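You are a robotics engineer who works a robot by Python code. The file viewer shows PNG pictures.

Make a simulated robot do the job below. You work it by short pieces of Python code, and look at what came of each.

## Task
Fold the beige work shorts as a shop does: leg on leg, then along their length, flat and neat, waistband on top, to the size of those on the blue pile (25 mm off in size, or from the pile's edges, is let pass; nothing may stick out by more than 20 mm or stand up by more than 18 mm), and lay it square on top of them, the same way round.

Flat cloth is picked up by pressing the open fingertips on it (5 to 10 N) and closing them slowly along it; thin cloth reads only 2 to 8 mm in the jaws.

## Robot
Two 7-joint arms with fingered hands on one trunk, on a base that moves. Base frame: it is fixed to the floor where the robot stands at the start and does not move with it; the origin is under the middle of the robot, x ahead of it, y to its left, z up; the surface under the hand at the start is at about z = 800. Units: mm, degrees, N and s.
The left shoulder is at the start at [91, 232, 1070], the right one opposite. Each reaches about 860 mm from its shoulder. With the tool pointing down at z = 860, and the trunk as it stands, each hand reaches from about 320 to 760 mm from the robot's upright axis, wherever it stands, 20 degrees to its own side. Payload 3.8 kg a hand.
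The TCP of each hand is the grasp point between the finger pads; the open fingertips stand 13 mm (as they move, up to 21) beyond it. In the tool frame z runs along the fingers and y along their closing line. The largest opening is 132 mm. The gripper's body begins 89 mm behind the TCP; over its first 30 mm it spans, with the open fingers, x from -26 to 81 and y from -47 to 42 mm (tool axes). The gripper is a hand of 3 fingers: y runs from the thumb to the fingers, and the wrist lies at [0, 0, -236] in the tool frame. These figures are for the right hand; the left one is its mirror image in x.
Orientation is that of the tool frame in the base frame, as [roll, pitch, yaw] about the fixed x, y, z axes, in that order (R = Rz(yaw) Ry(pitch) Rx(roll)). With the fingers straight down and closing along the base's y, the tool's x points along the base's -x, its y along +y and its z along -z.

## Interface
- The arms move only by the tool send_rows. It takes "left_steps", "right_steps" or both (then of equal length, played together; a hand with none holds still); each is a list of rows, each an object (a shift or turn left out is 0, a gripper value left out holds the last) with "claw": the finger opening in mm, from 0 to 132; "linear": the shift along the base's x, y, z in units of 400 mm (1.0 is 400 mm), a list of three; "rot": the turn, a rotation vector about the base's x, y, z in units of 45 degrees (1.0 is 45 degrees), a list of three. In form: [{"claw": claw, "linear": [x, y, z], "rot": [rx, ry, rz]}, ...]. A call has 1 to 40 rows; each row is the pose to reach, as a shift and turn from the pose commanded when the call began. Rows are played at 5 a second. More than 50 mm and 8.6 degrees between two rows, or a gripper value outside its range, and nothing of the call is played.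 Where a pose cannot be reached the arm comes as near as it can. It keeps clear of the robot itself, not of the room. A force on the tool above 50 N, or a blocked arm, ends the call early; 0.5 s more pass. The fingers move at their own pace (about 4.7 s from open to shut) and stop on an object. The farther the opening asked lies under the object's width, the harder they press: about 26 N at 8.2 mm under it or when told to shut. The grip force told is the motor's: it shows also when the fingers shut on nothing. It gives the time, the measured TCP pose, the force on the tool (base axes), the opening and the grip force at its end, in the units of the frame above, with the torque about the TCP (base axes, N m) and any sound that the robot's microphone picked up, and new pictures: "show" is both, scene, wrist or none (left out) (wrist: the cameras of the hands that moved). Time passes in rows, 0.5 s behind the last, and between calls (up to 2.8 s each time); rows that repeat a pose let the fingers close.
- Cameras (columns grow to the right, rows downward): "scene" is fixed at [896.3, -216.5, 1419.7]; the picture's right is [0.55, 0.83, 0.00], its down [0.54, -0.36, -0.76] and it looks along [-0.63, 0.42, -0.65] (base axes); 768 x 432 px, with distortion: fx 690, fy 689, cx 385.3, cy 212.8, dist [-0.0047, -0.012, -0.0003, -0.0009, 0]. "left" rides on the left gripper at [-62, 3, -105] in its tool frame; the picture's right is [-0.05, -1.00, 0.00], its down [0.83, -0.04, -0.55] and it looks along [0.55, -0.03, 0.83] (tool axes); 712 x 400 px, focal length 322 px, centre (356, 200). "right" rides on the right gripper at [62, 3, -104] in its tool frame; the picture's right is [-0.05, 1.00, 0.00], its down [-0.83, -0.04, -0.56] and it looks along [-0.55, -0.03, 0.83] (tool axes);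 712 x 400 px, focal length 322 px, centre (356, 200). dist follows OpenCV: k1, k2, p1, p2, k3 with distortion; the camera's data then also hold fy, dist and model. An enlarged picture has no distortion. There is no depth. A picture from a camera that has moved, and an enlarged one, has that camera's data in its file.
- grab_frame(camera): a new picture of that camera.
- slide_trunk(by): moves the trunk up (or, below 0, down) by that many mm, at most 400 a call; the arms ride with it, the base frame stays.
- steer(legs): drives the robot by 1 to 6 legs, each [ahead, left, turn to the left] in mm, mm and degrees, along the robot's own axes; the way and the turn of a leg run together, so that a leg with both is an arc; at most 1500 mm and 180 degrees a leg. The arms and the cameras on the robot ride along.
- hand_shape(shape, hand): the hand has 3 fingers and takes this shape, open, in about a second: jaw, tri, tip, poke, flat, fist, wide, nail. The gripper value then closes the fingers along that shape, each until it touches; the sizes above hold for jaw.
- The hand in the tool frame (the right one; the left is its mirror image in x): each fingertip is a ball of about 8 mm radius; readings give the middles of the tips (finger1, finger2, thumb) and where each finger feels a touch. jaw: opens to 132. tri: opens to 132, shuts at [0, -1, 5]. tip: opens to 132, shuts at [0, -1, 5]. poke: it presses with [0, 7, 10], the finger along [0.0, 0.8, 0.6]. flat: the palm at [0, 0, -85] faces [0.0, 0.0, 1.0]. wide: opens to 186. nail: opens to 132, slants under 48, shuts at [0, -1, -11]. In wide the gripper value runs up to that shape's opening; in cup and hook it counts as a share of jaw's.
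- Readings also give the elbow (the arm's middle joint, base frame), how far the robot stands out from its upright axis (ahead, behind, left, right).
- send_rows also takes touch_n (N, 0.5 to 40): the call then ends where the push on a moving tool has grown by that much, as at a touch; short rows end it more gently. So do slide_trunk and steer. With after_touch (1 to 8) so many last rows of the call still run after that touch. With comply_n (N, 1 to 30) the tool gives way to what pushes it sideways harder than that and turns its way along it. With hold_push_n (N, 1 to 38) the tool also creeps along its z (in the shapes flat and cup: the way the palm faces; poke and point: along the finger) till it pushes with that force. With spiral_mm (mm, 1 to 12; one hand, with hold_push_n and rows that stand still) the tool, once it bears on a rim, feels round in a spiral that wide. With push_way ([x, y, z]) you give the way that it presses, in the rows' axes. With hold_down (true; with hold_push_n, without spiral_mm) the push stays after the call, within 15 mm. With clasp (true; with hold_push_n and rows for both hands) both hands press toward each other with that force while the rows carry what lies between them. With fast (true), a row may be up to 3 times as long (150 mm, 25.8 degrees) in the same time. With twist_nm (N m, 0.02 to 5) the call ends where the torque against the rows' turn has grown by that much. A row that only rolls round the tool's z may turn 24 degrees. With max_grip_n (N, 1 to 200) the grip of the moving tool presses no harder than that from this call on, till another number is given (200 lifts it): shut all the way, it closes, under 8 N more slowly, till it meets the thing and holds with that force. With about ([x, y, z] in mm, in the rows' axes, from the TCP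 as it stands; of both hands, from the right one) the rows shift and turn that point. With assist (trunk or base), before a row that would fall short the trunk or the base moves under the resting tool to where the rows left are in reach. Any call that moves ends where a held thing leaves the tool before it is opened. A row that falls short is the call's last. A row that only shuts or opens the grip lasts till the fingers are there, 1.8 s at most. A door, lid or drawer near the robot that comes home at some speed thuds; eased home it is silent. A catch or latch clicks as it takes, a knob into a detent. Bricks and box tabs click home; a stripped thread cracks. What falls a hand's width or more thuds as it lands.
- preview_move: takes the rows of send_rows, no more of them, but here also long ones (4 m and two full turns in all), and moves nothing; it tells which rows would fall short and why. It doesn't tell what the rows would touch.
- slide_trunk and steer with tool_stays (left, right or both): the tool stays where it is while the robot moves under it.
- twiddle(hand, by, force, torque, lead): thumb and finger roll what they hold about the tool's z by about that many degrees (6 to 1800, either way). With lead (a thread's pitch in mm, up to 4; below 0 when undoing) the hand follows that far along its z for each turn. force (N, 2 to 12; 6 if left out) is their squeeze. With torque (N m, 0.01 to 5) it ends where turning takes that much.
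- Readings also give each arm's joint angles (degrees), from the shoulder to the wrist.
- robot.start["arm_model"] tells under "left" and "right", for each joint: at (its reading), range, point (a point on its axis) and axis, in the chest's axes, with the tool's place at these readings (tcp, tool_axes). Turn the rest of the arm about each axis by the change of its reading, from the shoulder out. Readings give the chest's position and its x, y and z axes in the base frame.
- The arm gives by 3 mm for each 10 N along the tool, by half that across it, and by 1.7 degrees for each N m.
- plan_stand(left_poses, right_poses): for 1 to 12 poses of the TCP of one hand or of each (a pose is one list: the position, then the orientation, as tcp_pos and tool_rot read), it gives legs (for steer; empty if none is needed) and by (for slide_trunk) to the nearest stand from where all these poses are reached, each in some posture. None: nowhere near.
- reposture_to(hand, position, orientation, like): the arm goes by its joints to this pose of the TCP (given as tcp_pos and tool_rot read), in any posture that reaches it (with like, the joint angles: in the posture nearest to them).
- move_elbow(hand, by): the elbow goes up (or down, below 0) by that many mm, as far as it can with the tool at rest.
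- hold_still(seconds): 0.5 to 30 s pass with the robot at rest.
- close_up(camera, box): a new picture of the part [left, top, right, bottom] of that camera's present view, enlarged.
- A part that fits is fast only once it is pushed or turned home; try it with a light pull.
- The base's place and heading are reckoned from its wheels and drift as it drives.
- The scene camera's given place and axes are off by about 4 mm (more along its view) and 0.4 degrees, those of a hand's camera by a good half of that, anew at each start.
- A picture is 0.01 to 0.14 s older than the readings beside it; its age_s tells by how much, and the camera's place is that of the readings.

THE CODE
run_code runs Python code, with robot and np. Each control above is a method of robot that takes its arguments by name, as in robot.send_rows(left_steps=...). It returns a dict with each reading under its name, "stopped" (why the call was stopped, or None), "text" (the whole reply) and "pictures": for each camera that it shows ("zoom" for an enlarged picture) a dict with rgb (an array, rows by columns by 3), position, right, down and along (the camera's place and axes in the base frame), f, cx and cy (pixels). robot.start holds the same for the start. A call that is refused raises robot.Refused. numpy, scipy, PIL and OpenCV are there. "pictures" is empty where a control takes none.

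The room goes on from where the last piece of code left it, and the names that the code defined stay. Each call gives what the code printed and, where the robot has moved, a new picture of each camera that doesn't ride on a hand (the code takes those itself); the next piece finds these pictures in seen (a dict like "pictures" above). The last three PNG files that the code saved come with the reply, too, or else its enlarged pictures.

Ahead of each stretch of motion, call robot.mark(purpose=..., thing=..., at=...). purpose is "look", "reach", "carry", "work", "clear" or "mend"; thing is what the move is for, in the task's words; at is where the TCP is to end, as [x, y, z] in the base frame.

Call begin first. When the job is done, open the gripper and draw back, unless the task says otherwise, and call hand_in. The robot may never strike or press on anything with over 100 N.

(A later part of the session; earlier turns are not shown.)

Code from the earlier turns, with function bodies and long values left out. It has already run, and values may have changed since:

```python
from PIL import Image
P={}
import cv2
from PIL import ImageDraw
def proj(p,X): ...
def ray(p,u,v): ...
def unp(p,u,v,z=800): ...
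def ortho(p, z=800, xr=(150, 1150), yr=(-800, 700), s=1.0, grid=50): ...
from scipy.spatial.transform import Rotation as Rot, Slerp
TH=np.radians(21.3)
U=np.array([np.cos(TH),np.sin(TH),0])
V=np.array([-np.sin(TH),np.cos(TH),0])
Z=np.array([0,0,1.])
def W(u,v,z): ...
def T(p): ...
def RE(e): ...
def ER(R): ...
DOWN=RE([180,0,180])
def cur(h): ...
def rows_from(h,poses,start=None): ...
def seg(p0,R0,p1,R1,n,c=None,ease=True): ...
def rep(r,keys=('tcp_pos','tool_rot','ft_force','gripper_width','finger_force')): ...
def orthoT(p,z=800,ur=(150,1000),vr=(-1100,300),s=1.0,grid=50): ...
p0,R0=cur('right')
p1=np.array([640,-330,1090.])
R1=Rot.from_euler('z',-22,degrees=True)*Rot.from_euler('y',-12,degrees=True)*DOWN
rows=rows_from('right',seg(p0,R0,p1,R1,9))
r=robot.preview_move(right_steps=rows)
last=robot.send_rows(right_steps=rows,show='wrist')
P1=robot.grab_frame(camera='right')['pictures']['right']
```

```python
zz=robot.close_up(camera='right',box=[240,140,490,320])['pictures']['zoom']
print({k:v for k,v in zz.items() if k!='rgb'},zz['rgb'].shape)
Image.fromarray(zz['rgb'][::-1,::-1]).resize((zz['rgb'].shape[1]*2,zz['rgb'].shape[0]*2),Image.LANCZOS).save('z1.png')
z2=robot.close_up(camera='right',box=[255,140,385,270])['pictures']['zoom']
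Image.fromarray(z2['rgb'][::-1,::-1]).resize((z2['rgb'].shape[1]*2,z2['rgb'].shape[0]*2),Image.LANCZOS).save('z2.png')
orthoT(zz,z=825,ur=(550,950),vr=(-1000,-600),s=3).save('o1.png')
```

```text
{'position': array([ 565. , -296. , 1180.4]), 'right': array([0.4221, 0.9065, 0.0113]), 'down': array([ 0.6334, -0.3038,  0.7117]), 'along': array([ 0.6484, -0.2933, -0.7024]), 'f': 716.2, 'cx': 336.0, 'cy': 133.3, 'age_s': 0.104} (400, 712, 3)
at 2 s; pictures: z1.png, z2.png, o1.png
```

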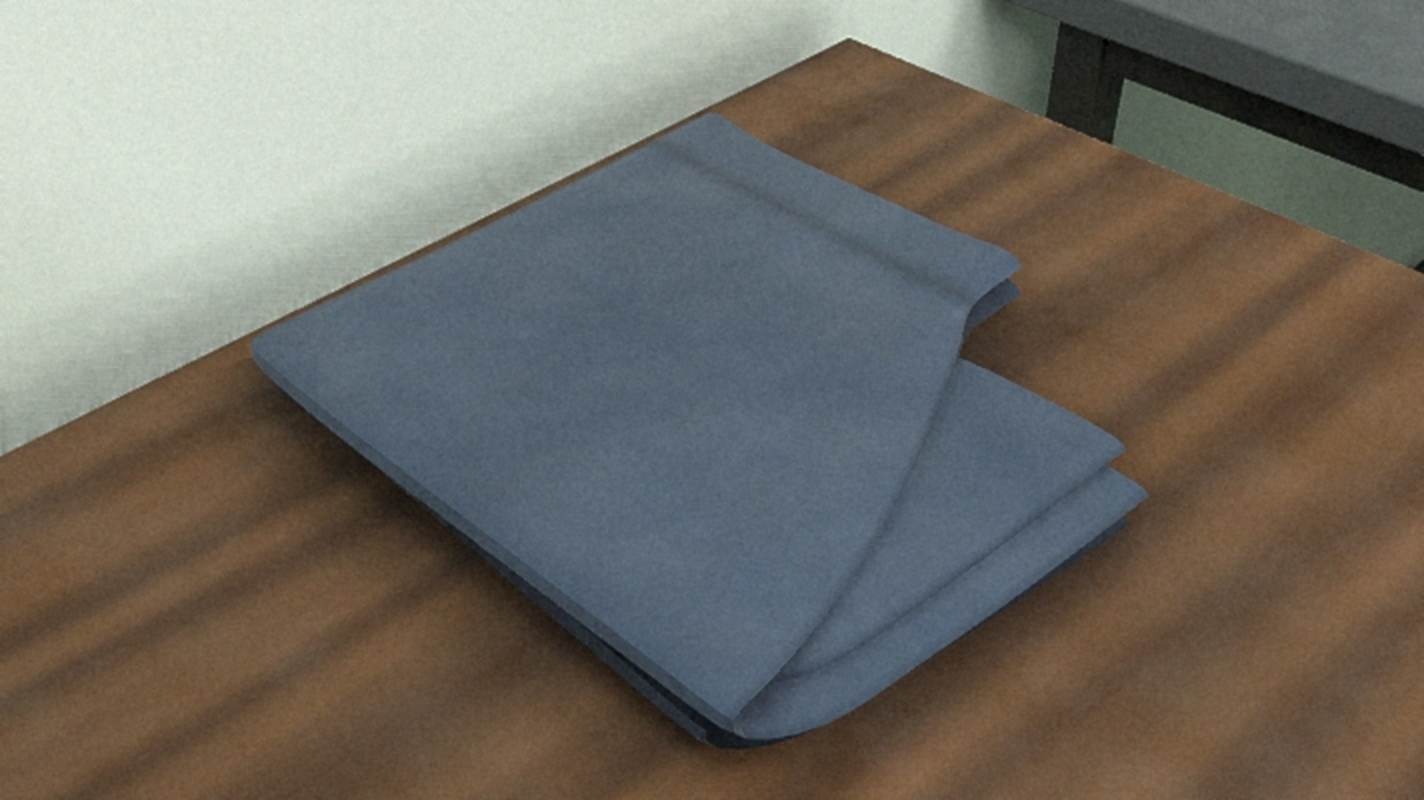

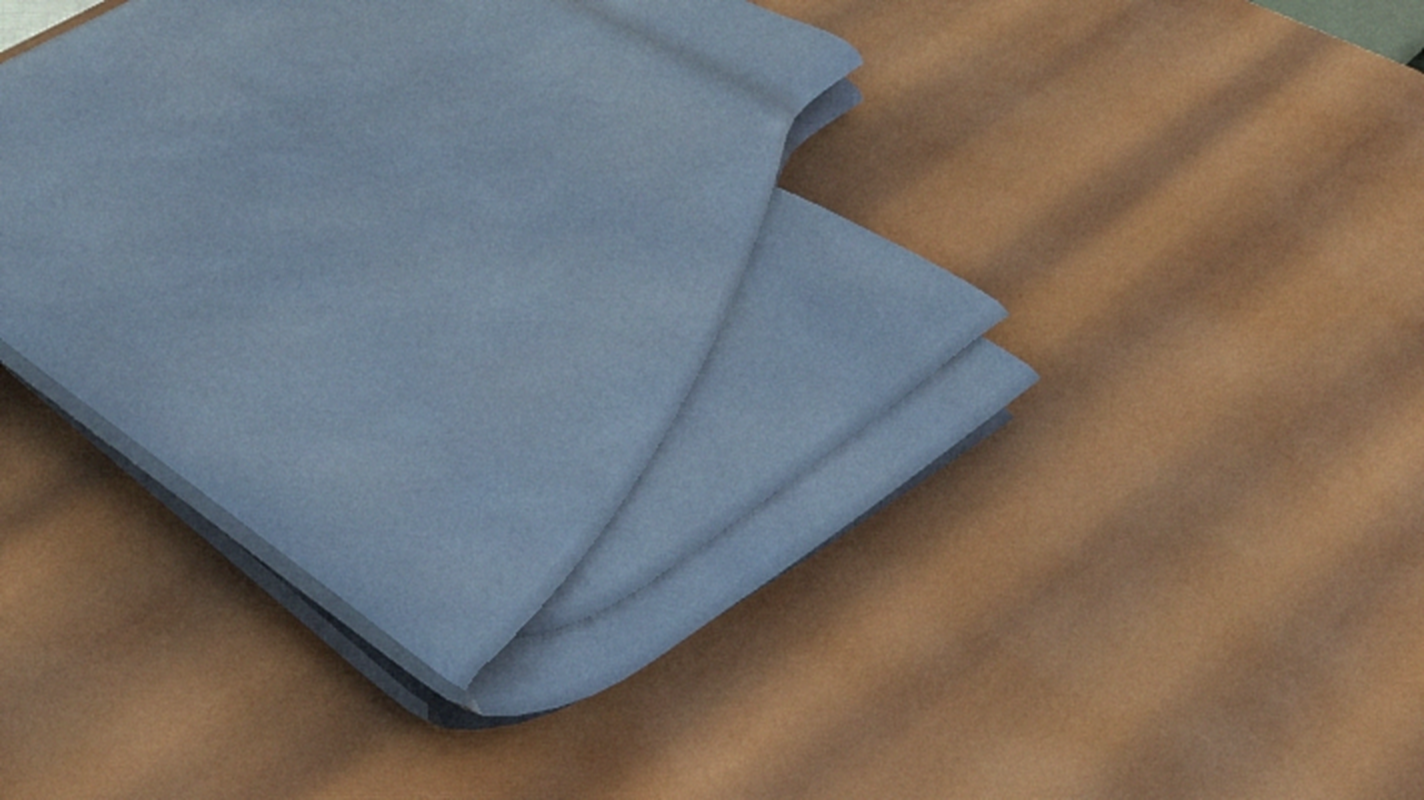

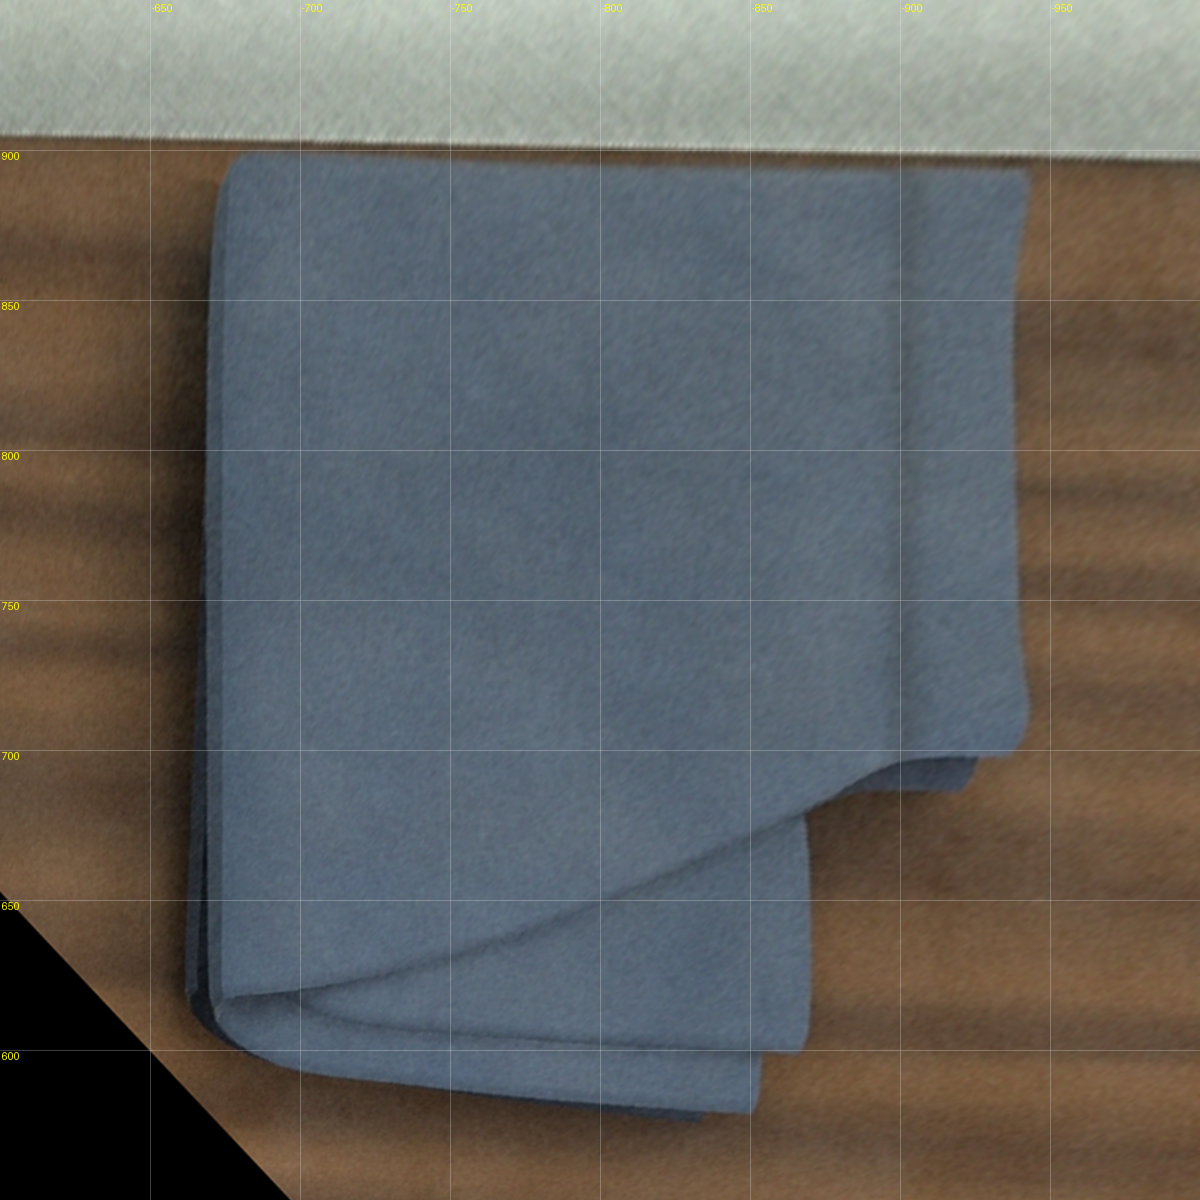

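```python
def tri(obs):
    A=np.zeros((3,3));b=np.zeros(3)
    for p,u,v in obs:
        d=ray(p,u,v);M=np.eye(3)-np.outer(d,d);A+=M;b+=M@p['position']
    X=np.linalg.solve(A,b)
    return X,[round(float(np.linalg.norm(np.cross(X-p['position'],ray(p,u,v)))),1) for p,u,v in obs]
fl=lambda x,y:(711-(x-0.5)/2,399-(y-0.5)/2)
h2=lambda x,y:((x-0.5)/2,(y-0.5)/2)
# pile far-left top corner
X,e=tri([(P['right'],*h2(563,772)),(zz,*fl(251,346))]);print('pile corner',T(X),e)
X,e=tri([(P['right'],*h2(863,667)),(P1,*fl(92,559))]);print('far hem corner',T(X),e)
X,e=tri([(P['right'],*h2(1021,276)),(P['scene'],*h2(852,823))]);print('crotch',T(X),e)
X,e=tri([(P['left'],*h2(882,96)),(P['scene'],*h2(1050,563))]);print('seam top',T(X),e)
X,e=tri([(P['left'],*h2(838,473)),(P['scene'],*h2(846,380))]);print('near waist',T(X),e)
X,e=tri([(P['left'],*h2(528,689)),(P['scene'],*h2(864,160))]);print('table corner',T(X),e)
for n,p,a in [('near hem',P['scene'],(158,773)),('far waist',P['scene'],(1408,632)),('near in',P['right'],(696,345)),('far in',P['right'],(739,429)),('far hem',P['right'],(863,667))]:
    print(n,T(unp(p,*h2(*a),z=803)))
def RT(yaw=0,pitch=0,roll=0):
    # yaw about z relative to table frame; pitch>0: fingers lean to +u ; roll>0: fingers lean to +v
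    Rt=Rot.from_euler('z',np.degrees(TH),degrees=True)
    return Rt*Rot.from_euler('x',roll,degrees=True)*Rot.from_euler('y',-pitch,degrees=True)*Rot.from_euler('z',yaw,degrees=True)*DOWN
def pose(p,R): return list(map(float,p))+list(map(float,ER(R)))
for pit in (0,15,30):
    r=robot.plan_stand(left_poses=[pose(W(735,100,815),RT())],right_poses=[pose(W(860,-345,815),RT(0,pit))]); print(pit,r['text'])
    r=robot.plan_stand(left_poses=[pose(W(735,100,815),RT()),pose(W(380,100,825),RT())],right_poses=[pose(W(860,-345,815),RT(0,pit)),pose(W(256,-340,825),RT(0,0))]); print(pit,r['text'])
```

```text
pile corner [ 882.8 -673.2  831.7] [2.0, 2.0]
far hem corner [ 870.  -362.4  812.3] [1.8, 1.8]
crotch [ 558.2 -171.3  800.8] [0.3, 0.3]
seam top [561.3  50.5 804.6] [1.0, 1.0]
near waist [372.1 113.5 818.1] [2.2, 2.2]
table corner [200.3 411.9 792.5] [3.8, 3.8]
near hem [ 241.1 -358.5  803. ]
far waist [756.6 122.  803. ]
near in [ 520.5 -362.2  803. ]
far in [ 590.5 -363.1  803. ]
far hem [ 880.9 -365.   803. ]
0 legs: None
by: None
0 legs: None
by: None
15 legs: None
by: None
15 legs: None
by: None
30 legs: None
by: None
30 legs: None
by: None
at 2 s; pictures: scene
```

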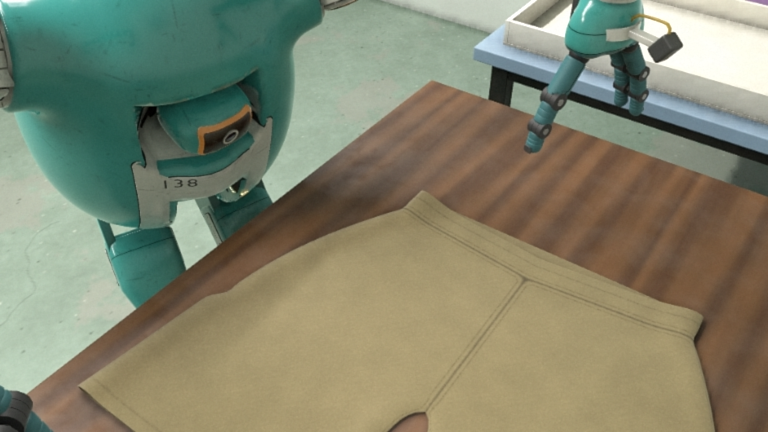

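```python
for u in (700,750,800,860):
  for pit in (0,20,35,50):
    r=robot.plan_stand(right_poses=[pose(W(u,-345,815),RT(0,pit))]); print('R',u,pit,r['legs'],r['by'])
for u in (650,700,735):
  for pit in (0,20,35):
    r=robot.plan_stand(left_poses=[pose(W(u,100,815),RT(0,pit))]); print('L',u,pit,r['legs'],r['by'])
print(last['text'])
```

```text
R 700 0 [[75.0, 75.0, 0.0], [0.0, 0.0, 30.0]] 0.0
R 700 20 [[75.0, 0.0, 0.0], [0.0, 0.0, 15.0]] 0.0
R 700 35 [[75.0, 0.0, 0.0]] 0.0
R 700 50 [[75.0, 0.0, 0.0]] 0.0
R 750 0 [[75.0, 0.0, 0.0], [0.0, 0.0, 60.0]] 0.0
R 750 20 [[75.0, 0.0, 0.0], [0.0, 0.0, 30.0]] 0.0
R 750 35 [[75.0, 0.0, 0.0], [0.0, 0.0, 15.0]] 0.0
R 750 50 [[0.0, 0.0, 15.0]] -100.0
R 800 0 [[150.0, -150.0, 0.0], [0.0, 0.0, 60.0]] 0.0
R 800 20 [[75.0, 0.0, 0.0], [0.0, 0.0, 60.0]] 0.0
R 800 35 [[75.0, 0.0, 0.0], [0.0, 0.0, 30.0]] 0.0
R 800 50 [[75.0, 75.0, 0.0], [0.0, 0.0, 15.0]] 0.0
R 860 0 [[150.0, -150.0, 0.0], [0.0, 0.0, 60.0]] 0.0
R 860 20 [[150.0, -150.0, 0.0], [0.0, 0.0, 60.0]] 0.0
R 860 35 [[75.0, 0.0, 0.0], [0.0, 0.0, 60.0]] 0.0
R 860 50 [[75.0, 75.0, 0.0], [0.0, 0.0, 30.0]] 0.0
L 650 0 [] 0.0
L 650 20 [] 0.0
L 650 35 [] 0.0
L 700 0 [[75.0, 0.0, 0.0]] 0.0
L 700 20 [] 0.0
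L 700 35 [] 0.0
L 735 0 [[75.0, 0.0, 0.0]] 0.0
L 735 20 [] 0.0
L 735 35 [] 0.0
time_s: 2.2
left_tcp_pos: [483.8, 322.8, 1001.3]
left_tool_rot: [179.9, 0.3, 179.7]
left_ft_force: [-0.1, 0.0, -0.1]
left_ft_torque: [-0.01, -0.01, 0.01]
left_gripper_width: 132.0
left_finger_force: 0.0
left_shape: jaw
left_fingertips: [[-11.6, 73.9, 4.9], [12.0, 74.1, 4.9], [0.9, -74.8, 3.6]]
left_joint angles: [138.0, 91.0, -90.3, 102.4, -68.1, 97.9, -49.3]
left_elbow: [242.7, 494.1, 1185.1]
right_tcp_pos: [639.9, -330.3, 1089.8]
right_tool_rot: [-180.0, 11.7, 157.8]
right_ft_force: [0.1, -0.1, 0.1]
right_ft_torque: [0.01, 0.02, 0.01]
right_gripper_width: 132.0
right_finger_force: 0.0
right_shape: jaw
right_fingertips: [[12.0, 74.1, 4.3], [-11.9, 74.0, 5.1], [-0.2, -75.1, 4.6]]
right_joint angles: [143.0, 67.4, -92.1, 59.0, 102.1, -99.8, -46.7]
right_elbow: [327.1, -397.1, 1218.9]
right joints allow a turn about the tool's z of: [220.0, -120.0]
trunk travel left (down, up): [-357.0, 124.0]
robot x, y, heading: [-0.8, -0.7, -0.1]
stands out: [690.0, 280.0, 570.0, 460.0]
chest position: [45.4, -0.1, 1056.4]
chest axes: [[0.8793, 0.0, -0.4762], [0.0, 1.0, 0.0], [0.4762, 0.0, 0.8793]]
at 2 s; pictures: scene
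```

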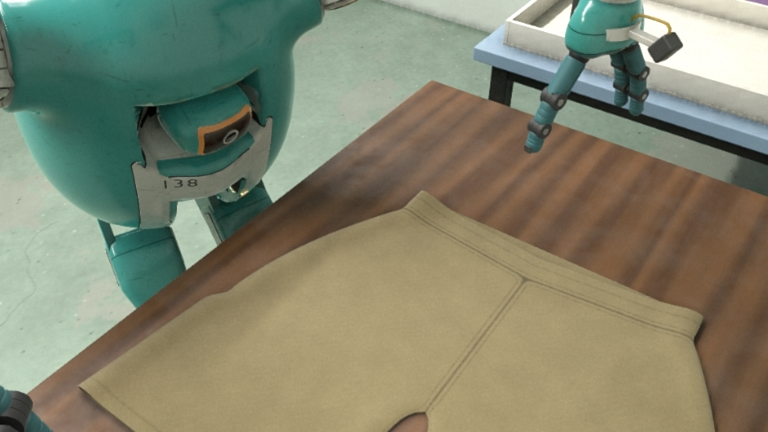

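```python
from scipy.optimize import least_squares
AM=robot.start['arm_model']
def fk(h,q,full=False):
    m=AM[h]; R=np.eye(3); t=np.zeros(3); pts=[]
    for i in range(7):
        a=np.array(m['axis'][i]);a=a/np.linalg.norm(a);p=np.array(m['point'][i])
        pts.append(R@p+t)
        Ri=Rot.from_rotvec(a*np.radians(q[i]-m['at'][i])).as_matrix()
        t=R@(p-Ri@p)+t; R=R@Ri
    tcp=R@np.array(m['tcp'])+t; Rt=R@np.array(m['tool_axes']).T
    return (tcp,Rt,pts) if full else (tcp,Rt)
C0=np.array(robot.start['chest axes']).T
def chest(ub,vb,hd,dz=0):
    Rz=Rot.from_euler('z',np.degrees(TH)+hd,degrees=True).as_matrix()
    return W(ub,vb,0)+Rz@np.array([46,0,1056+dz]),Rz@C0
def ik(h,p,R,ch,q0=None,margin=3):
    cp,cR=ch; pl=cR.T@(p-cp); Rl=cR.T@R.as_matrix()
    rg=np.array(AM[h]['range']); lo=rg[:,0]+margin; hi=rg[:,1]-margin
    q0=np.clip(np.array(AM[h]['at'] if q0 is None else q0,float),lo+.1,hi-.1)
    def f(q):
        t,Rt=fk(h,q); return np.r_[t-pl,200*Rot.from_matrix(Rt@Rl.T).as_rotvec(),0.01*(q-q0)]
    s=least_squares(f,q0,bounds=(lo,hi),max_nfev=60)
    return s.x,np.linalg.norm(s.fun[:3]),np.degrees(np.linalg.norm(s.fun[3:6])/200)
t,Rt=fk('right',last['right_joint angles']); print(np.array(last['chest position'])+np.array(last['chest axes']).T@t)
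for ub in (50,90):
  for hd in (0,15):
    vb=-110
    ch=chest(ub,vb,hd)
    for pit in (0,15,30):
        q,e,ea=ik('right',W(860,-345,815),RT(0,pit),ch)
        q2,e2,ea2=ik('left',W(735,100,815),RT(0,pit),ch)
        print(ub,hd,pit,'R',q.round(),round(e),round(ea),'L',q2.round(),round(e2),round(ea2))
```

```text
[ 639.80787119 -330.54833894 1089.64670777]
50 0 0 R [116.  30. -88.  11. 102. -74. -84.] 40 13 L [118.  45. -93.  47. -74.  81. -64.] 0 0
50 0 15 R [115.  30. -91.  11. 104. -67. -84.] 15 5 L [119.  57. -95.  74. -87.  65. -47.] 0 0
50 0 30 R [116.  44. -97.  42.  96. -50. -64.] 0 0 L [ 115.   65.  -93.   91. -109.   57.  -28.] 0 0
50 15 0 R [111.  47. -85.  11. 101. -83. -87.] 16 5 L [120.  12. -83.  11. -83.  83. -81.] 14 5
50 15 15 R [113.  62. -96.  42. 105. -66. -71.] 0 0 L [122.  28. -94.  45. -81.  68. -62.] 0 0
50 15 30 R [ 114.   74. -101.   69.   88.  -47.  -49.] 0 0 L [ 120.   39.  -94.   70. -102.   54.  -39.] 0 0
90 0 0 R [116.  30. -89.  11. 103. -80. -84.] 23 8 L [119.  54. -94.  66. -75.  79. -54.] 0 0
90 0 15 R [117.  38. -95.  28. 106. -69. -75.] 0 0 L [119.  63. -95.  87. -90.  65. -39.] 0 0
90 0 30 R [118.  54. -99.  63.  87. -49. -49.] 0 0 L [ 114.   69.  -92.  102. -114.   59.  -21.] 0 0
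90 15 0 R [112.  53. -95.  21. 111. -85. -83.] 0 0 L [122.  20. -93.  27. -73.  85. -73.] 0 0
90 15 15 R [115.  72. -99.  63. 101. -63. -60.] 0 0 L [122.  37. -93.  64. -86.  66. -50.] 0 0
90 15 30 R [ 115.   81. -102.   83.   81.  -48.  -39.] 0 0 L [ 119.   45.  -92.   84. -108.   57.  -31.] 0 0
at 2 s; pictures: none, as the robot has not moved
```

```python
import time
t0=time.time()
def show(r):
    if r['legs'] is None: return None
    x=y=hd=0
    for l in r['legs']:
        x+=l[0];y+=l[1];hd+=l[2]
    return T([x,y,0])[:2].tolist(),round(hd-21.3),r['by']
for v in (-100,0,100,200):
  for u in (780,820,860):
    r=robot.plan_stand(left_poses=[pose(W(u,v+200,815),RT(0,0))],right_poses=[pose(W(u,v-200,815),RT(0,0))]); print(u,v,show(r))
for pit in (0,15,30,40,50):
    r=robot.plan_stand(left_poses=[pose(W(735,100,815),RT(0,20))],right_poses=[pose(W(855,-340,815),RT(0,pit))]); print(pit,show(r))
print(time.time()-t0)
```

```text
780 -100 None
820 -100 None
860 -100 None
780 0 None
820 0 None
860 0 None
780 100 None
820 100 None
860 100 None
780 200 None
820 200 None
860 200 None
0 None
15 ([85.3, -194.2], 9, 0.0)
30 ([85.3, -194.2], 9, 0.0)
40 ([85.3, -194.2], 9, 0.0)
50 ([85.3, -194.2], 9, 0.0)
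2.6526095867156982
at 2 s; pictures: scene
```

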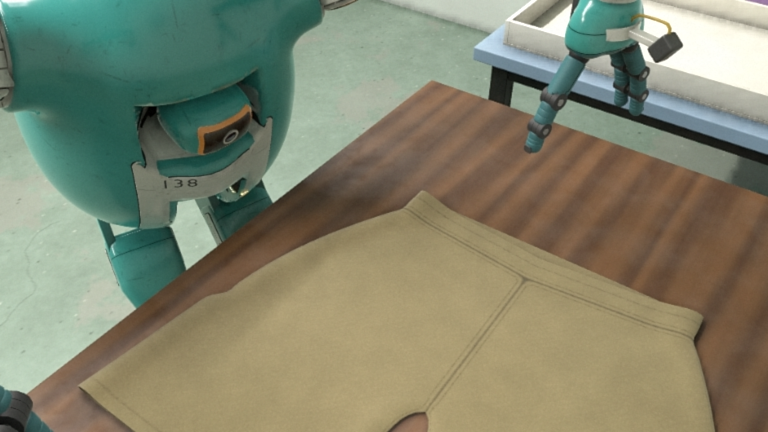

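```python
a=robot.close_up(camera='scene',box=[0,0,400,330])['pictures']['zoom']
Image.fromarray(a['rgb']).resize((a['rgb'].shape[1]*2,a['rgb'].shape[0]*2),Image.LANCZOS).save('z1.png')
b=robot.close_up(camera='left',box=[380,260,712,400])['pictures']['zoom']
Image.fromarray(b['rgb']).resize((b['rgb'].shape[1]*2,b['rgb'].shape[0]*2),Image.LANCZOS).save('z2.png')
c=robot.close_up(camera='scene',box=[380,170,740,370])['pictures']['zoom']
Image.fromarray(c['rgb']).resize((c['rgb'].shape[1]*2,c['rgb'].shape[0]*2),Image.LANCZOS).save('z3.png')
```

```text
at 2 s; pictures: z1.png, z2.png, z3.png
```

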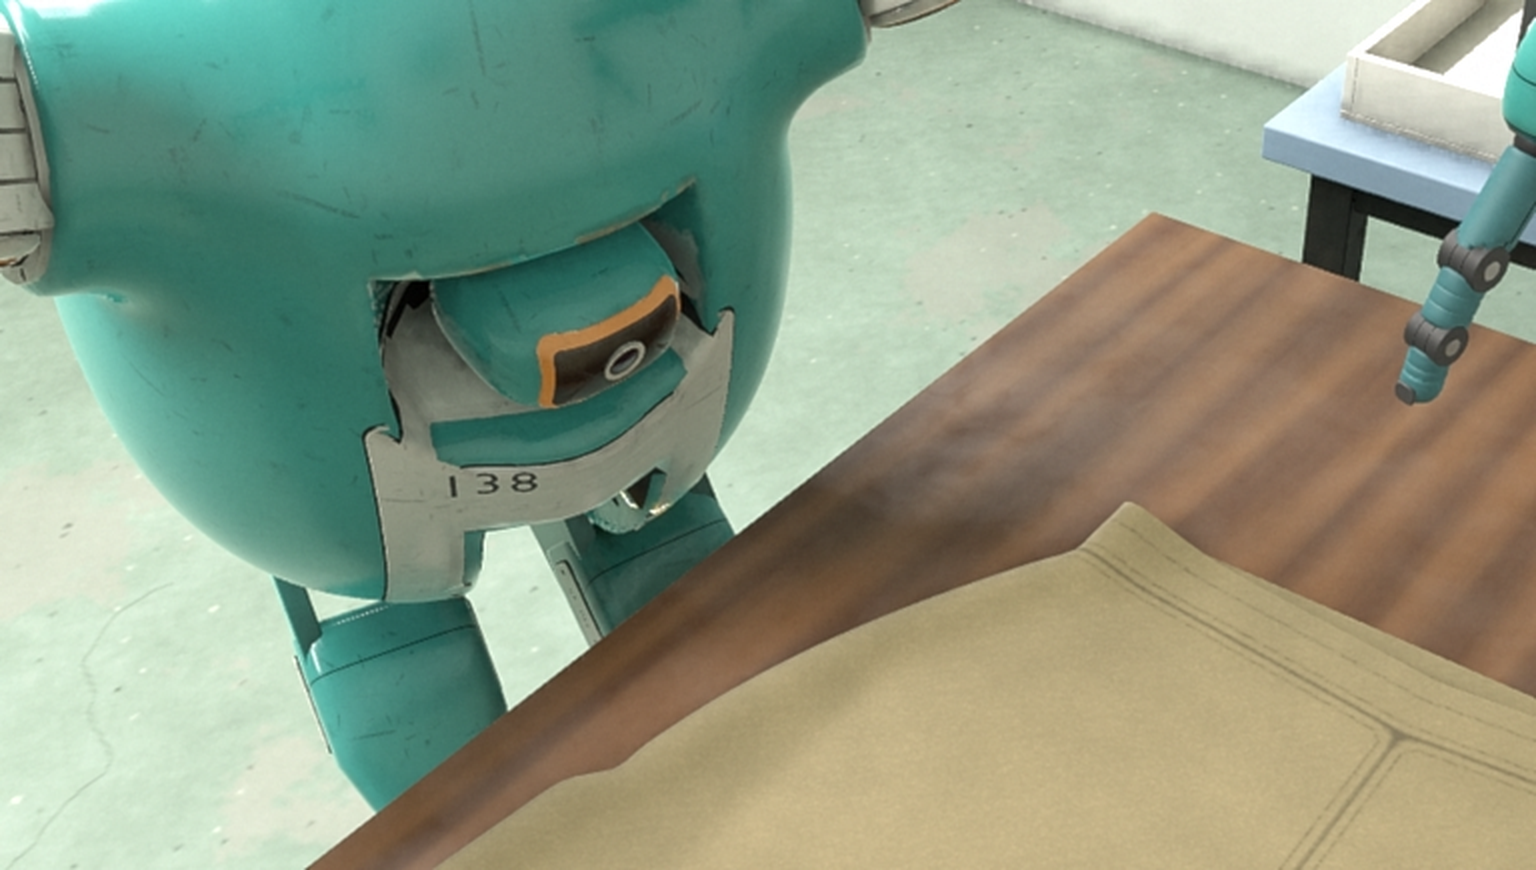

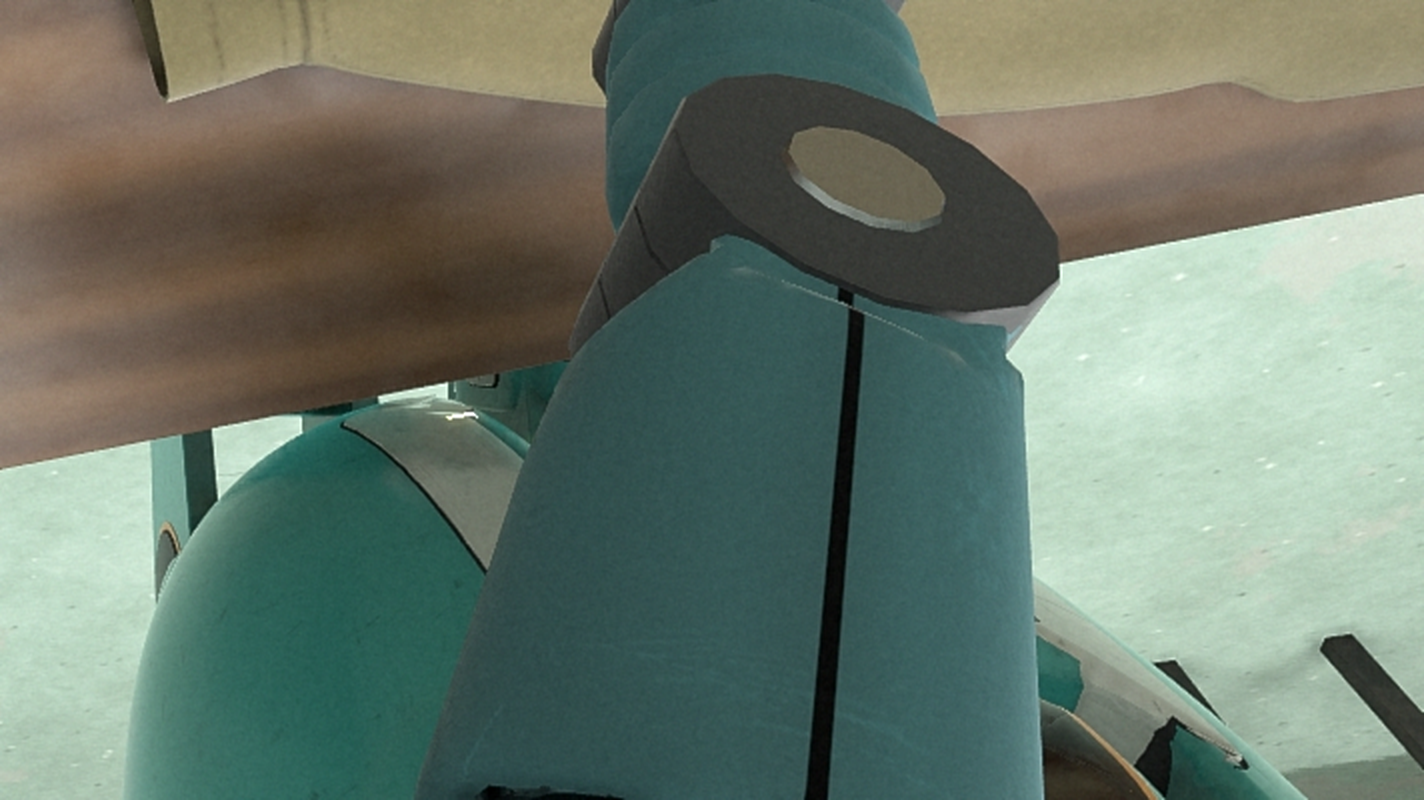

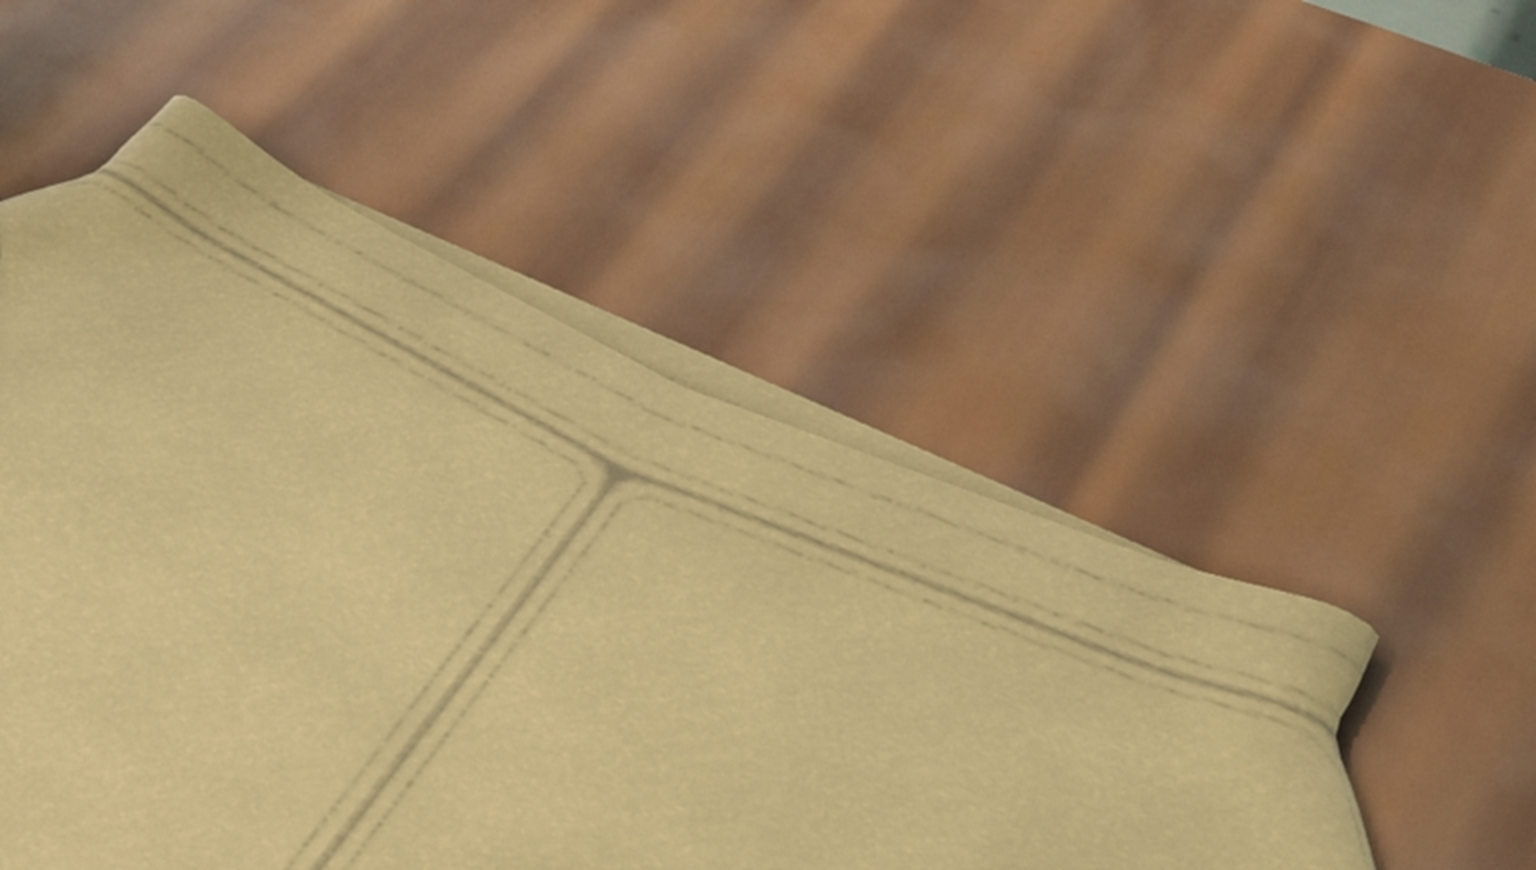

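```python
gR=W(848,-322,815); gL=W(728,82,815)
for vb in (-190,-150,-110):
  for hd in (5,9,13):
    ch=chest(85,vb,hd); s=''
    for pit in (0,6,12):
        q,e,ea=ik('right',gR,RT(0,pit),ch); q2,e2,_=ik('left',gL,RT(0,pit),ch)
        s+=f' | p{pit} R el{q[3]:.0f} e{e:.0f} L el{q2[3]:.0f} e{e2:.0f}'
    print(vb,hd,s)
print('dark leg on floor',T(unp(P['left'],1385/2,728/2,z=0)))
print('wall foot',T(unp(P['scene'],400,8,z=0)),T(unp(P['scene'],480,33,z=0)))
print('side table leg',T(unp(P['scene'],474,46,z=750)))
r=robot.plan_stand(left_poses=[pose(gL,RT(0,5))],right_poses=[pose(gR,RT(0,10))]); print(show(r))
```

```text
-190 5  | p0 R el11 e14 L el58 e0 | p6 R el11 e4 L el68 e0 | p12 R el36 e0 L el77 e0
-190 9  | p0 R el11 e7 L el49 e0 | p6 R el28 e0 L el61 e0 | p12 R el47 e0 L el71 e0
-190 13  | p0 R el11 e1 L el38 e0 | p6 R el42 e0 L el53 e0 | p12 R el56 e0 L el64 e0
-150 5  | p0 R el11 e12 L el58 e0 | p6 R el11 e2 L el68 e0 | p12 R el40 e0 L el77 e0
-150 9  | p0 R el11 e6 L el49 e0 | p6 R el33 e0 L el61 e0 | p12 R el50 e0 L el71 e0
-150 13  | p0 R el21 e0 L el38 e0 | p6 R el45 e0 L el53 e0 | p12 R el58 e0 L el64 e0
-110 5  | p0 R el11 e11 L el57 e0 | p6 R el11 e1 L el68 e0 | p12 R el41 e0 L el76 e0
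-110 9  | p0 R el11 e5 L el48 e0 | p6 R el34 e0 L el60 e0 | p12 R el51 e0 L el70 e0
-110 13  | p0 R el23 e0 L el36 e0 | p6 R el45 e0 L el52 e0 | p12 R el58 e0 L el63 e0
dark leg on floor [-1875.4 -1249.6     0. ]
wall foot [-1002.2  2105.9     0. ] [-556.6 2094.2    0. ]
side table leg [155.9 650.  750. ]
([167.0, 15.4], 9, 100.0)
at 2 s; pictures: scene
```

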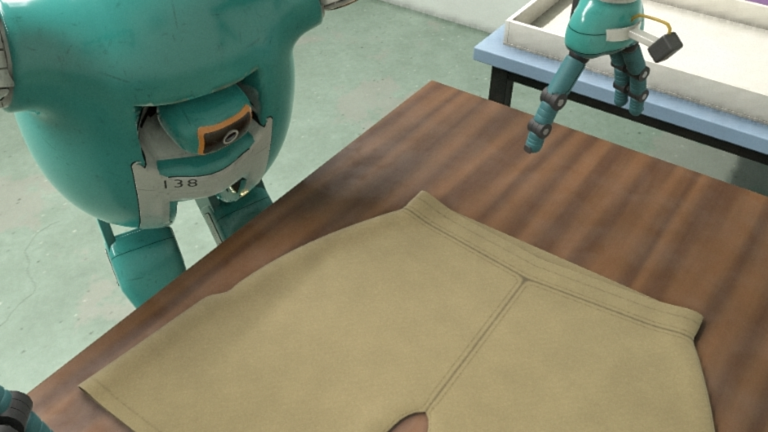

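```python
def leg_to(ub,vb,hd):
    x,y,h=last['robot x, y, heading']
    d=W(ub,vb,0)[:2]-np.array([x,y]); phi=np.radians(np.degrees(TH)+hd-h)
    a=-(np.radians(h)+phi/2); c,s=np.cos(a),np.sin(a)
    k=np.sinc(phi/2/np.pi)
    return [float((c*d[0]-s*d[1])/k),float((s*d[0]+c*d[1])/k),float(np.degrees(phi))]
def base():
    x,y,h=last['robot x, y, heading']; return T([x,y,0])[:2],round(h-np.degrees(TH),1)
lg=leg_to(90,-150,12); print(lg)
robot.mark(purpose='reach',thing='far leg of the beige work shorts',at=list(map(float,gR)))
last=robot.steer(legs=[lg]); rep(last); print(base()); print(last['text'])
def snap(cams=('scene','left','right')):
    return {c:robot.grab_frame(camera=c)['pictures'][c] for c in cams}
def sv(p,name,flip=False,k=2):
    a=p['rgb'][::-1,::-1] if flip else p['rgb']
    Image.fromarray(a).resize((a.shape[1]*k,a.shape[0]*k),Image.LANCZOS).save(name)
S=snap(); sv(S['left'],'l.png'); sv(S['right'],'r.png',True)
```

```text
[104.42710955995757, -143.7049783764158, 33.4]
t 4.4 stopped None
left uvz [ 497.8  266.9 1001.5] tcp_pos=[366.8, 429.5, 1001.5] tool_rot=[-180.0, 0.3, -147.1] ft_force=[0.0, 0.1, 0.1] gripper_width=132.0 finger_force=0.2
right uvz [ 784.3 -339.6 1090.3] tcp_pos=[854.1, -31.5, 1090.3] tool_rot=[180.0, 11.9, -169.0] ft_force=[-0.1, 0.0, 0.0] gripper_width=132.0 finger_force=0.1
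(array([  92.5, -145.3]), np.float64(12.0))
time_s: 4.4
left_tcp_pos: [366.8, 429.5, 1001.5]
left_tool_rot: [-180.0, 0.3, -147.1]
left_ft_force: [0.0, 0.1, 0.1]
left_ft_torque: [-0.02, 0.01, 0.0]
left_gripper_width: 132.0
left_finger_force: 0.2
left_shape: jaw
left_fingertips: [[-11.6, 73.9, 4.9], [12.0, 74.1, 4.9], [0.9, -74.8, 3.6]]
left_joint angles: [138.0, 91.0, -90.3, 102.4, -68.1, 97.9, -49.3]
left_elbow: [71.9, 441.9, 1185.1]
right_tcp_pos: [854.1, -31.5, 1090.3]
right_tool_rot: [180.0, 11.9, -169.0]
right_ft_force: [-0.1, 0.0, 0.0]
right_ft_torque: [0.0, -0.02, 0.0]
right_gripper_width: 132.0
right_finger_force: 0.1
right_shape: jaw
right_fingertips: [[12.0, 74.1, 4.3], [-11.9, 74.0, 5.1], [-0.2, -75.1, 4.6]]
right_joint angles: [143.1, 67.5, -92.1, 59.4, 102.0, -99.7, -46.5]
right_elbow: [629.9, -258.9, 1218.9]
trunk travel left (down, up): [-358.0, 124.0]
robot x, y, heading: [139.0, -101.8, 33.3]
stands out: [690.0, 280.0, 570.0, 460.0]
chest position: [176.4, -80.1, 1056.7]
chest axes: [[0.7364, 0.4809, -0.4758], [-0.5469, 0.8372, -0.0004], [0.3982, 0.2605, 0.8795]]
at 4 s; pictures: scene, l.png, r.png
```

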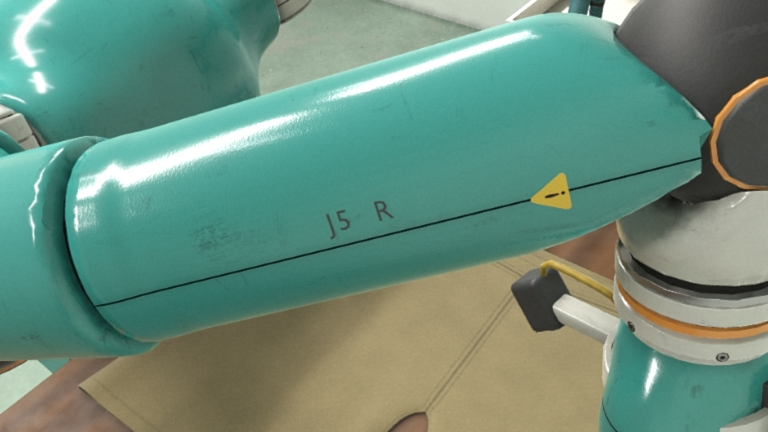

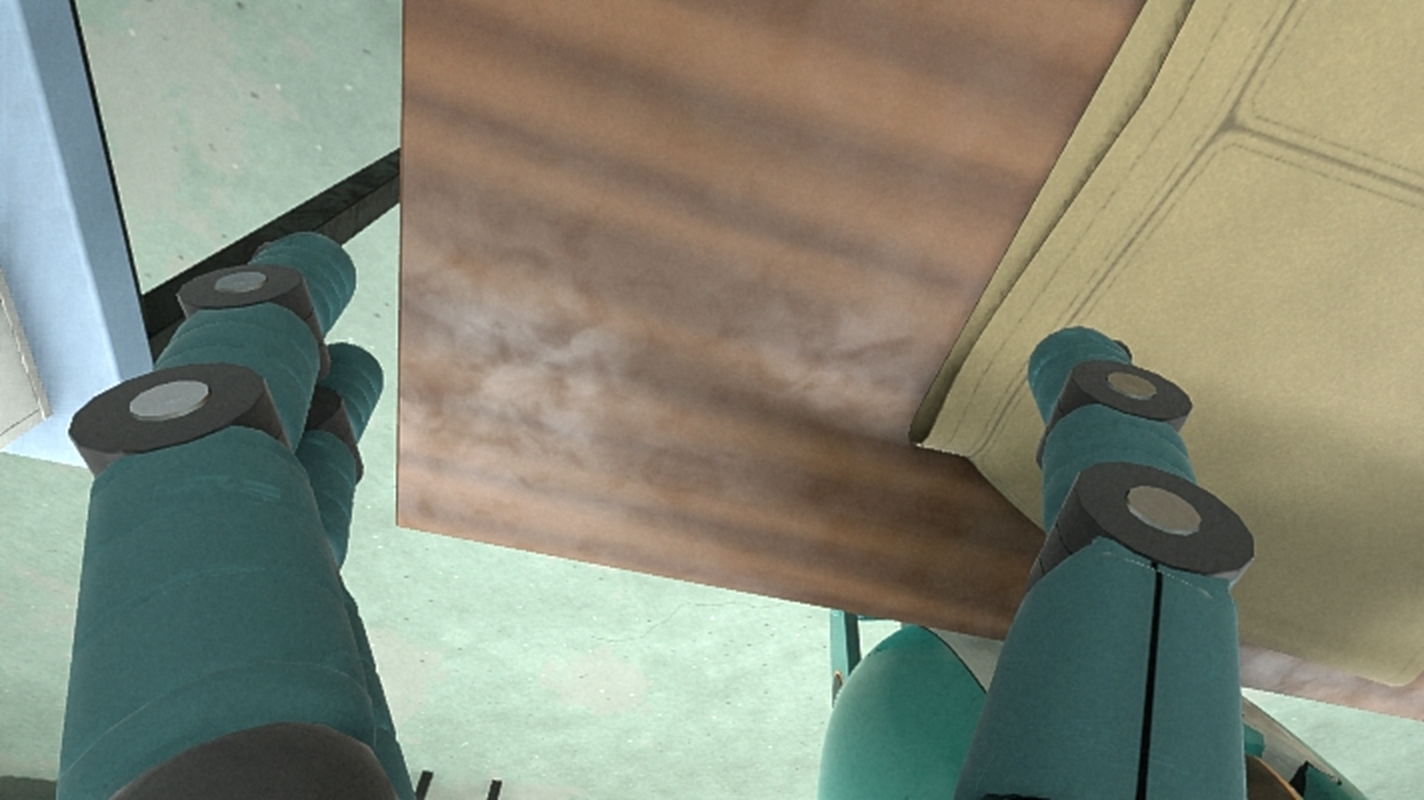

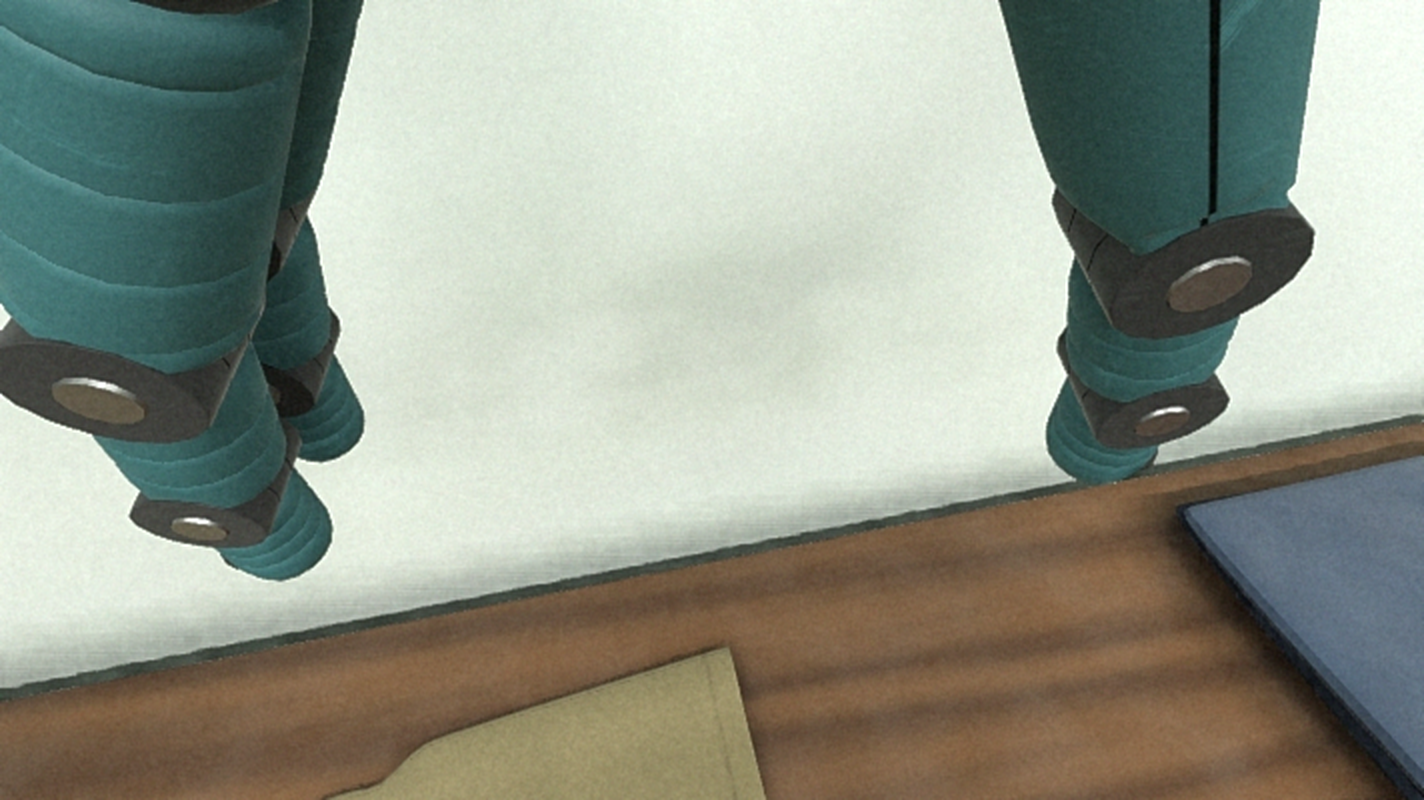

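```python
p=S['right']
print('wall foot',T(unp(p,*fl(700,552),z=0)),T(unp(p,*fl(100,668),z=0)))
print('far edge',T(unp(p,*fl(700,563),z=800)),T(unp(p,*fl(100,682),z=800)))
print('far hem',T(unp(p,*fl(728,646),z=803)), T(unp(p,*fl(420,746),z=803)))
X,e=tri([(p,*fl(728,646)),(P1,*fl(92,559))]);print('far hem corner',T(X),e)
X,e=tri([(p,*fl(1184,508)),(zz,*fl(251,346))]);print('pile corner',T(X),e)
p=S['left']
print('seam top',T(unp(p,*h2(1234,128),z=805)),'table corner',T(unp(p,*h2(397,525),z=800)),'waist',T(unp(p,*h2(910,440),z=810)))
pR,RR=cur('right');pL,RL=cur('left')
gR=W(848,-322,815); gL=W(726,82,815)
RgR=RT(0,7); RgL=RT(0,0)
def path2(p0,R0,p1,R1,n,c,lift=0):
    # horizontal part is done earlier than the vertical one
    s=Slerp([0,1],Rot.concatenate([R0,R1])); out=[]
    for i in range(1,n+1):
        t=i/n; th=min(1,t/0.9); th=0.4*th+0.6*th*th*(3-2*th); tz=0.4*t+0.6*t*t*(3-2*t)
        q=p0+(p1-p0)*np.array([th,th,tz]); q[2]+=lift*np.sin(np.pi*t)
        out.append((q,s(th),c))
    return out
aR=gR+Z*45; aL=gL+Z*55
rR=rows_from('right',path2(pR,RR,aR,RgR,13,50)); rL=rows_from('left',path2(pL,RL,aL,RgL,13,50,15))
print(robot.preview_move(left_steps=rL,right_steps=rR)['text'])
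print(robot.preview_move(left_steps=rows_from('left',[(aL,RgL,50),(gL,RgL,50)]),right_steps=rows_from('right',[(aR,RgR,50),(gR,RgR,50)]))['text'])
```

```text
wall foot [1435.7 -457.     0. ] [1453.8  677.1    0. ]
far edge [ 931.4 -363.2  800. ] [936.2  -3.2 800. ]
far hem [ 870.5 -367.1  803. ] [ 855.2 -191.   803. ]
far hem corner [ 862.3 -364.6  821.1] [0.4, 0.4]
pile corner [ 875.  -668.7  839.4] [0.4, 0.4]
seam top [561.3  47.6 805. ] table corner [215.3 406.2 800. ] waist [370.7 116.6 810. ]
every row is in reach
left fingertips at the last pose, as now bent (base frame): [[631.0, 413.0, 865.0], [609.0, 405.0, 865.0], [674.0, 270.0, 866.0]]
right fingertips at the last pose, as now bent (base frame): [[870.0, 73.0, 853.0], [892.0, 81.0, 856.0], [935.0, -62.0, 856.0]]
every row is in reach
left fingertips at the last pose, as now bent (base frame): [[631.0, 413.0, 810.0], [609.0, 405.0, 810.0], [674.0, 270.0, 811.0]]
right fingertips at the last pose, as now bent (base frame): [[870.0, 73.0, 808.0], [892.0, 81.0, 811.0], [935.0, -62.0, 811.0]]
at 4 s; pictures: scene
```

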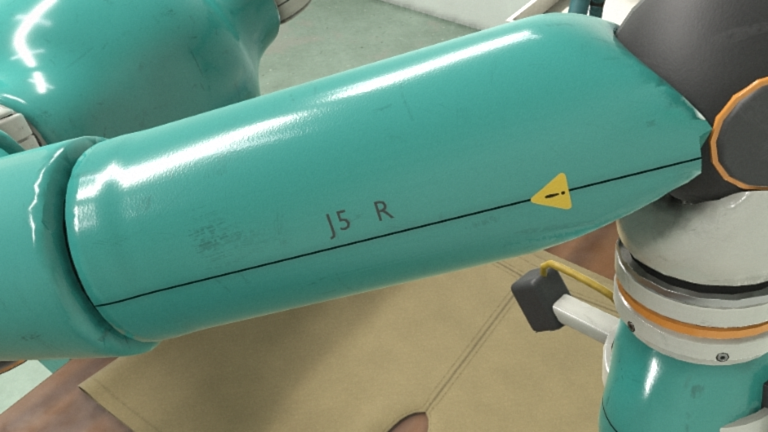

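```python
gR=W(841,-322,815); aR=gR+Z*45
rR=rows_from('right',path2(pR,RR,aR,RgR,14,50)); rL=rows_from('left',path2(pL,RL,aL,RgL,14,50,15))
robot.mark(purpose='reach',thing='far hem and waistband corners of the beige work shorts',at=list(map(float,gR)))
last=robot.send_rows(left_steps=rL,right_steps=rR); rep(last)
print(last['left_fingertips'],last['right_fingertips'],last['left_joint angles'],last['right_joint angles'],last['chest position'])
S=snap(); sv(S['left'],'l.png'); sv(S['right'],'r.png',True)
a=orthoT(S['left'],z=812,ur=(600,850),vr=(-50,200),s=2.5,grid=25); b=orthoT(S['right'],z=805,ur=(750,1000),vr=(-450,-200),s=2.5,grid=25)
def hcat(*ims):
    o=Image.new('RGB',(sum(i.size[0] for i in ims),max(i.size[1] for i in ims)));x=0
    for i in ims:o.paste(i,(x,0));x+=i.size[0]
    return o
hcat(a,b).save('o.png')
```

```text
t 7.5 stopped None
left uvz [726.4  81.3 869.6] tcp_pos=[647.2, 339.6, 869.6] tool_rot=[179.8, 0.1, -158.9] ft_force=[0.0, 0.2, -0.1] gripper_width=50.2 finger_force=0.1
right uvz [ 841.6 -321.8  859.5] tcp_pos=[901.0, 5.9, 859.5] tool_rot=[-180.0, 6.9, -158.8] ft_force=[0.2, -0.1, 0.2] gripper_width=50.2 finger_force=0.0
[[-11.3, 32.8, 5.0], [12.0, 32.9, 5.1], [-0.6, -32.8, 4.5]] [[11.7, 33.0, 4.9], [-12.1, 32.9, 5.3], [-0.1, -33.5, 3.5]] [125.3, 35.3, -91.2, 46.1, -73.4, 87.0, -65.5] [120.1, 58.5, -94.1, 51.1, 104.1, -78.8, -60.5] [177.2, -80.5, 1055.3]
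at 8 s; pictures: scene, l.png, r.png, o.png
```

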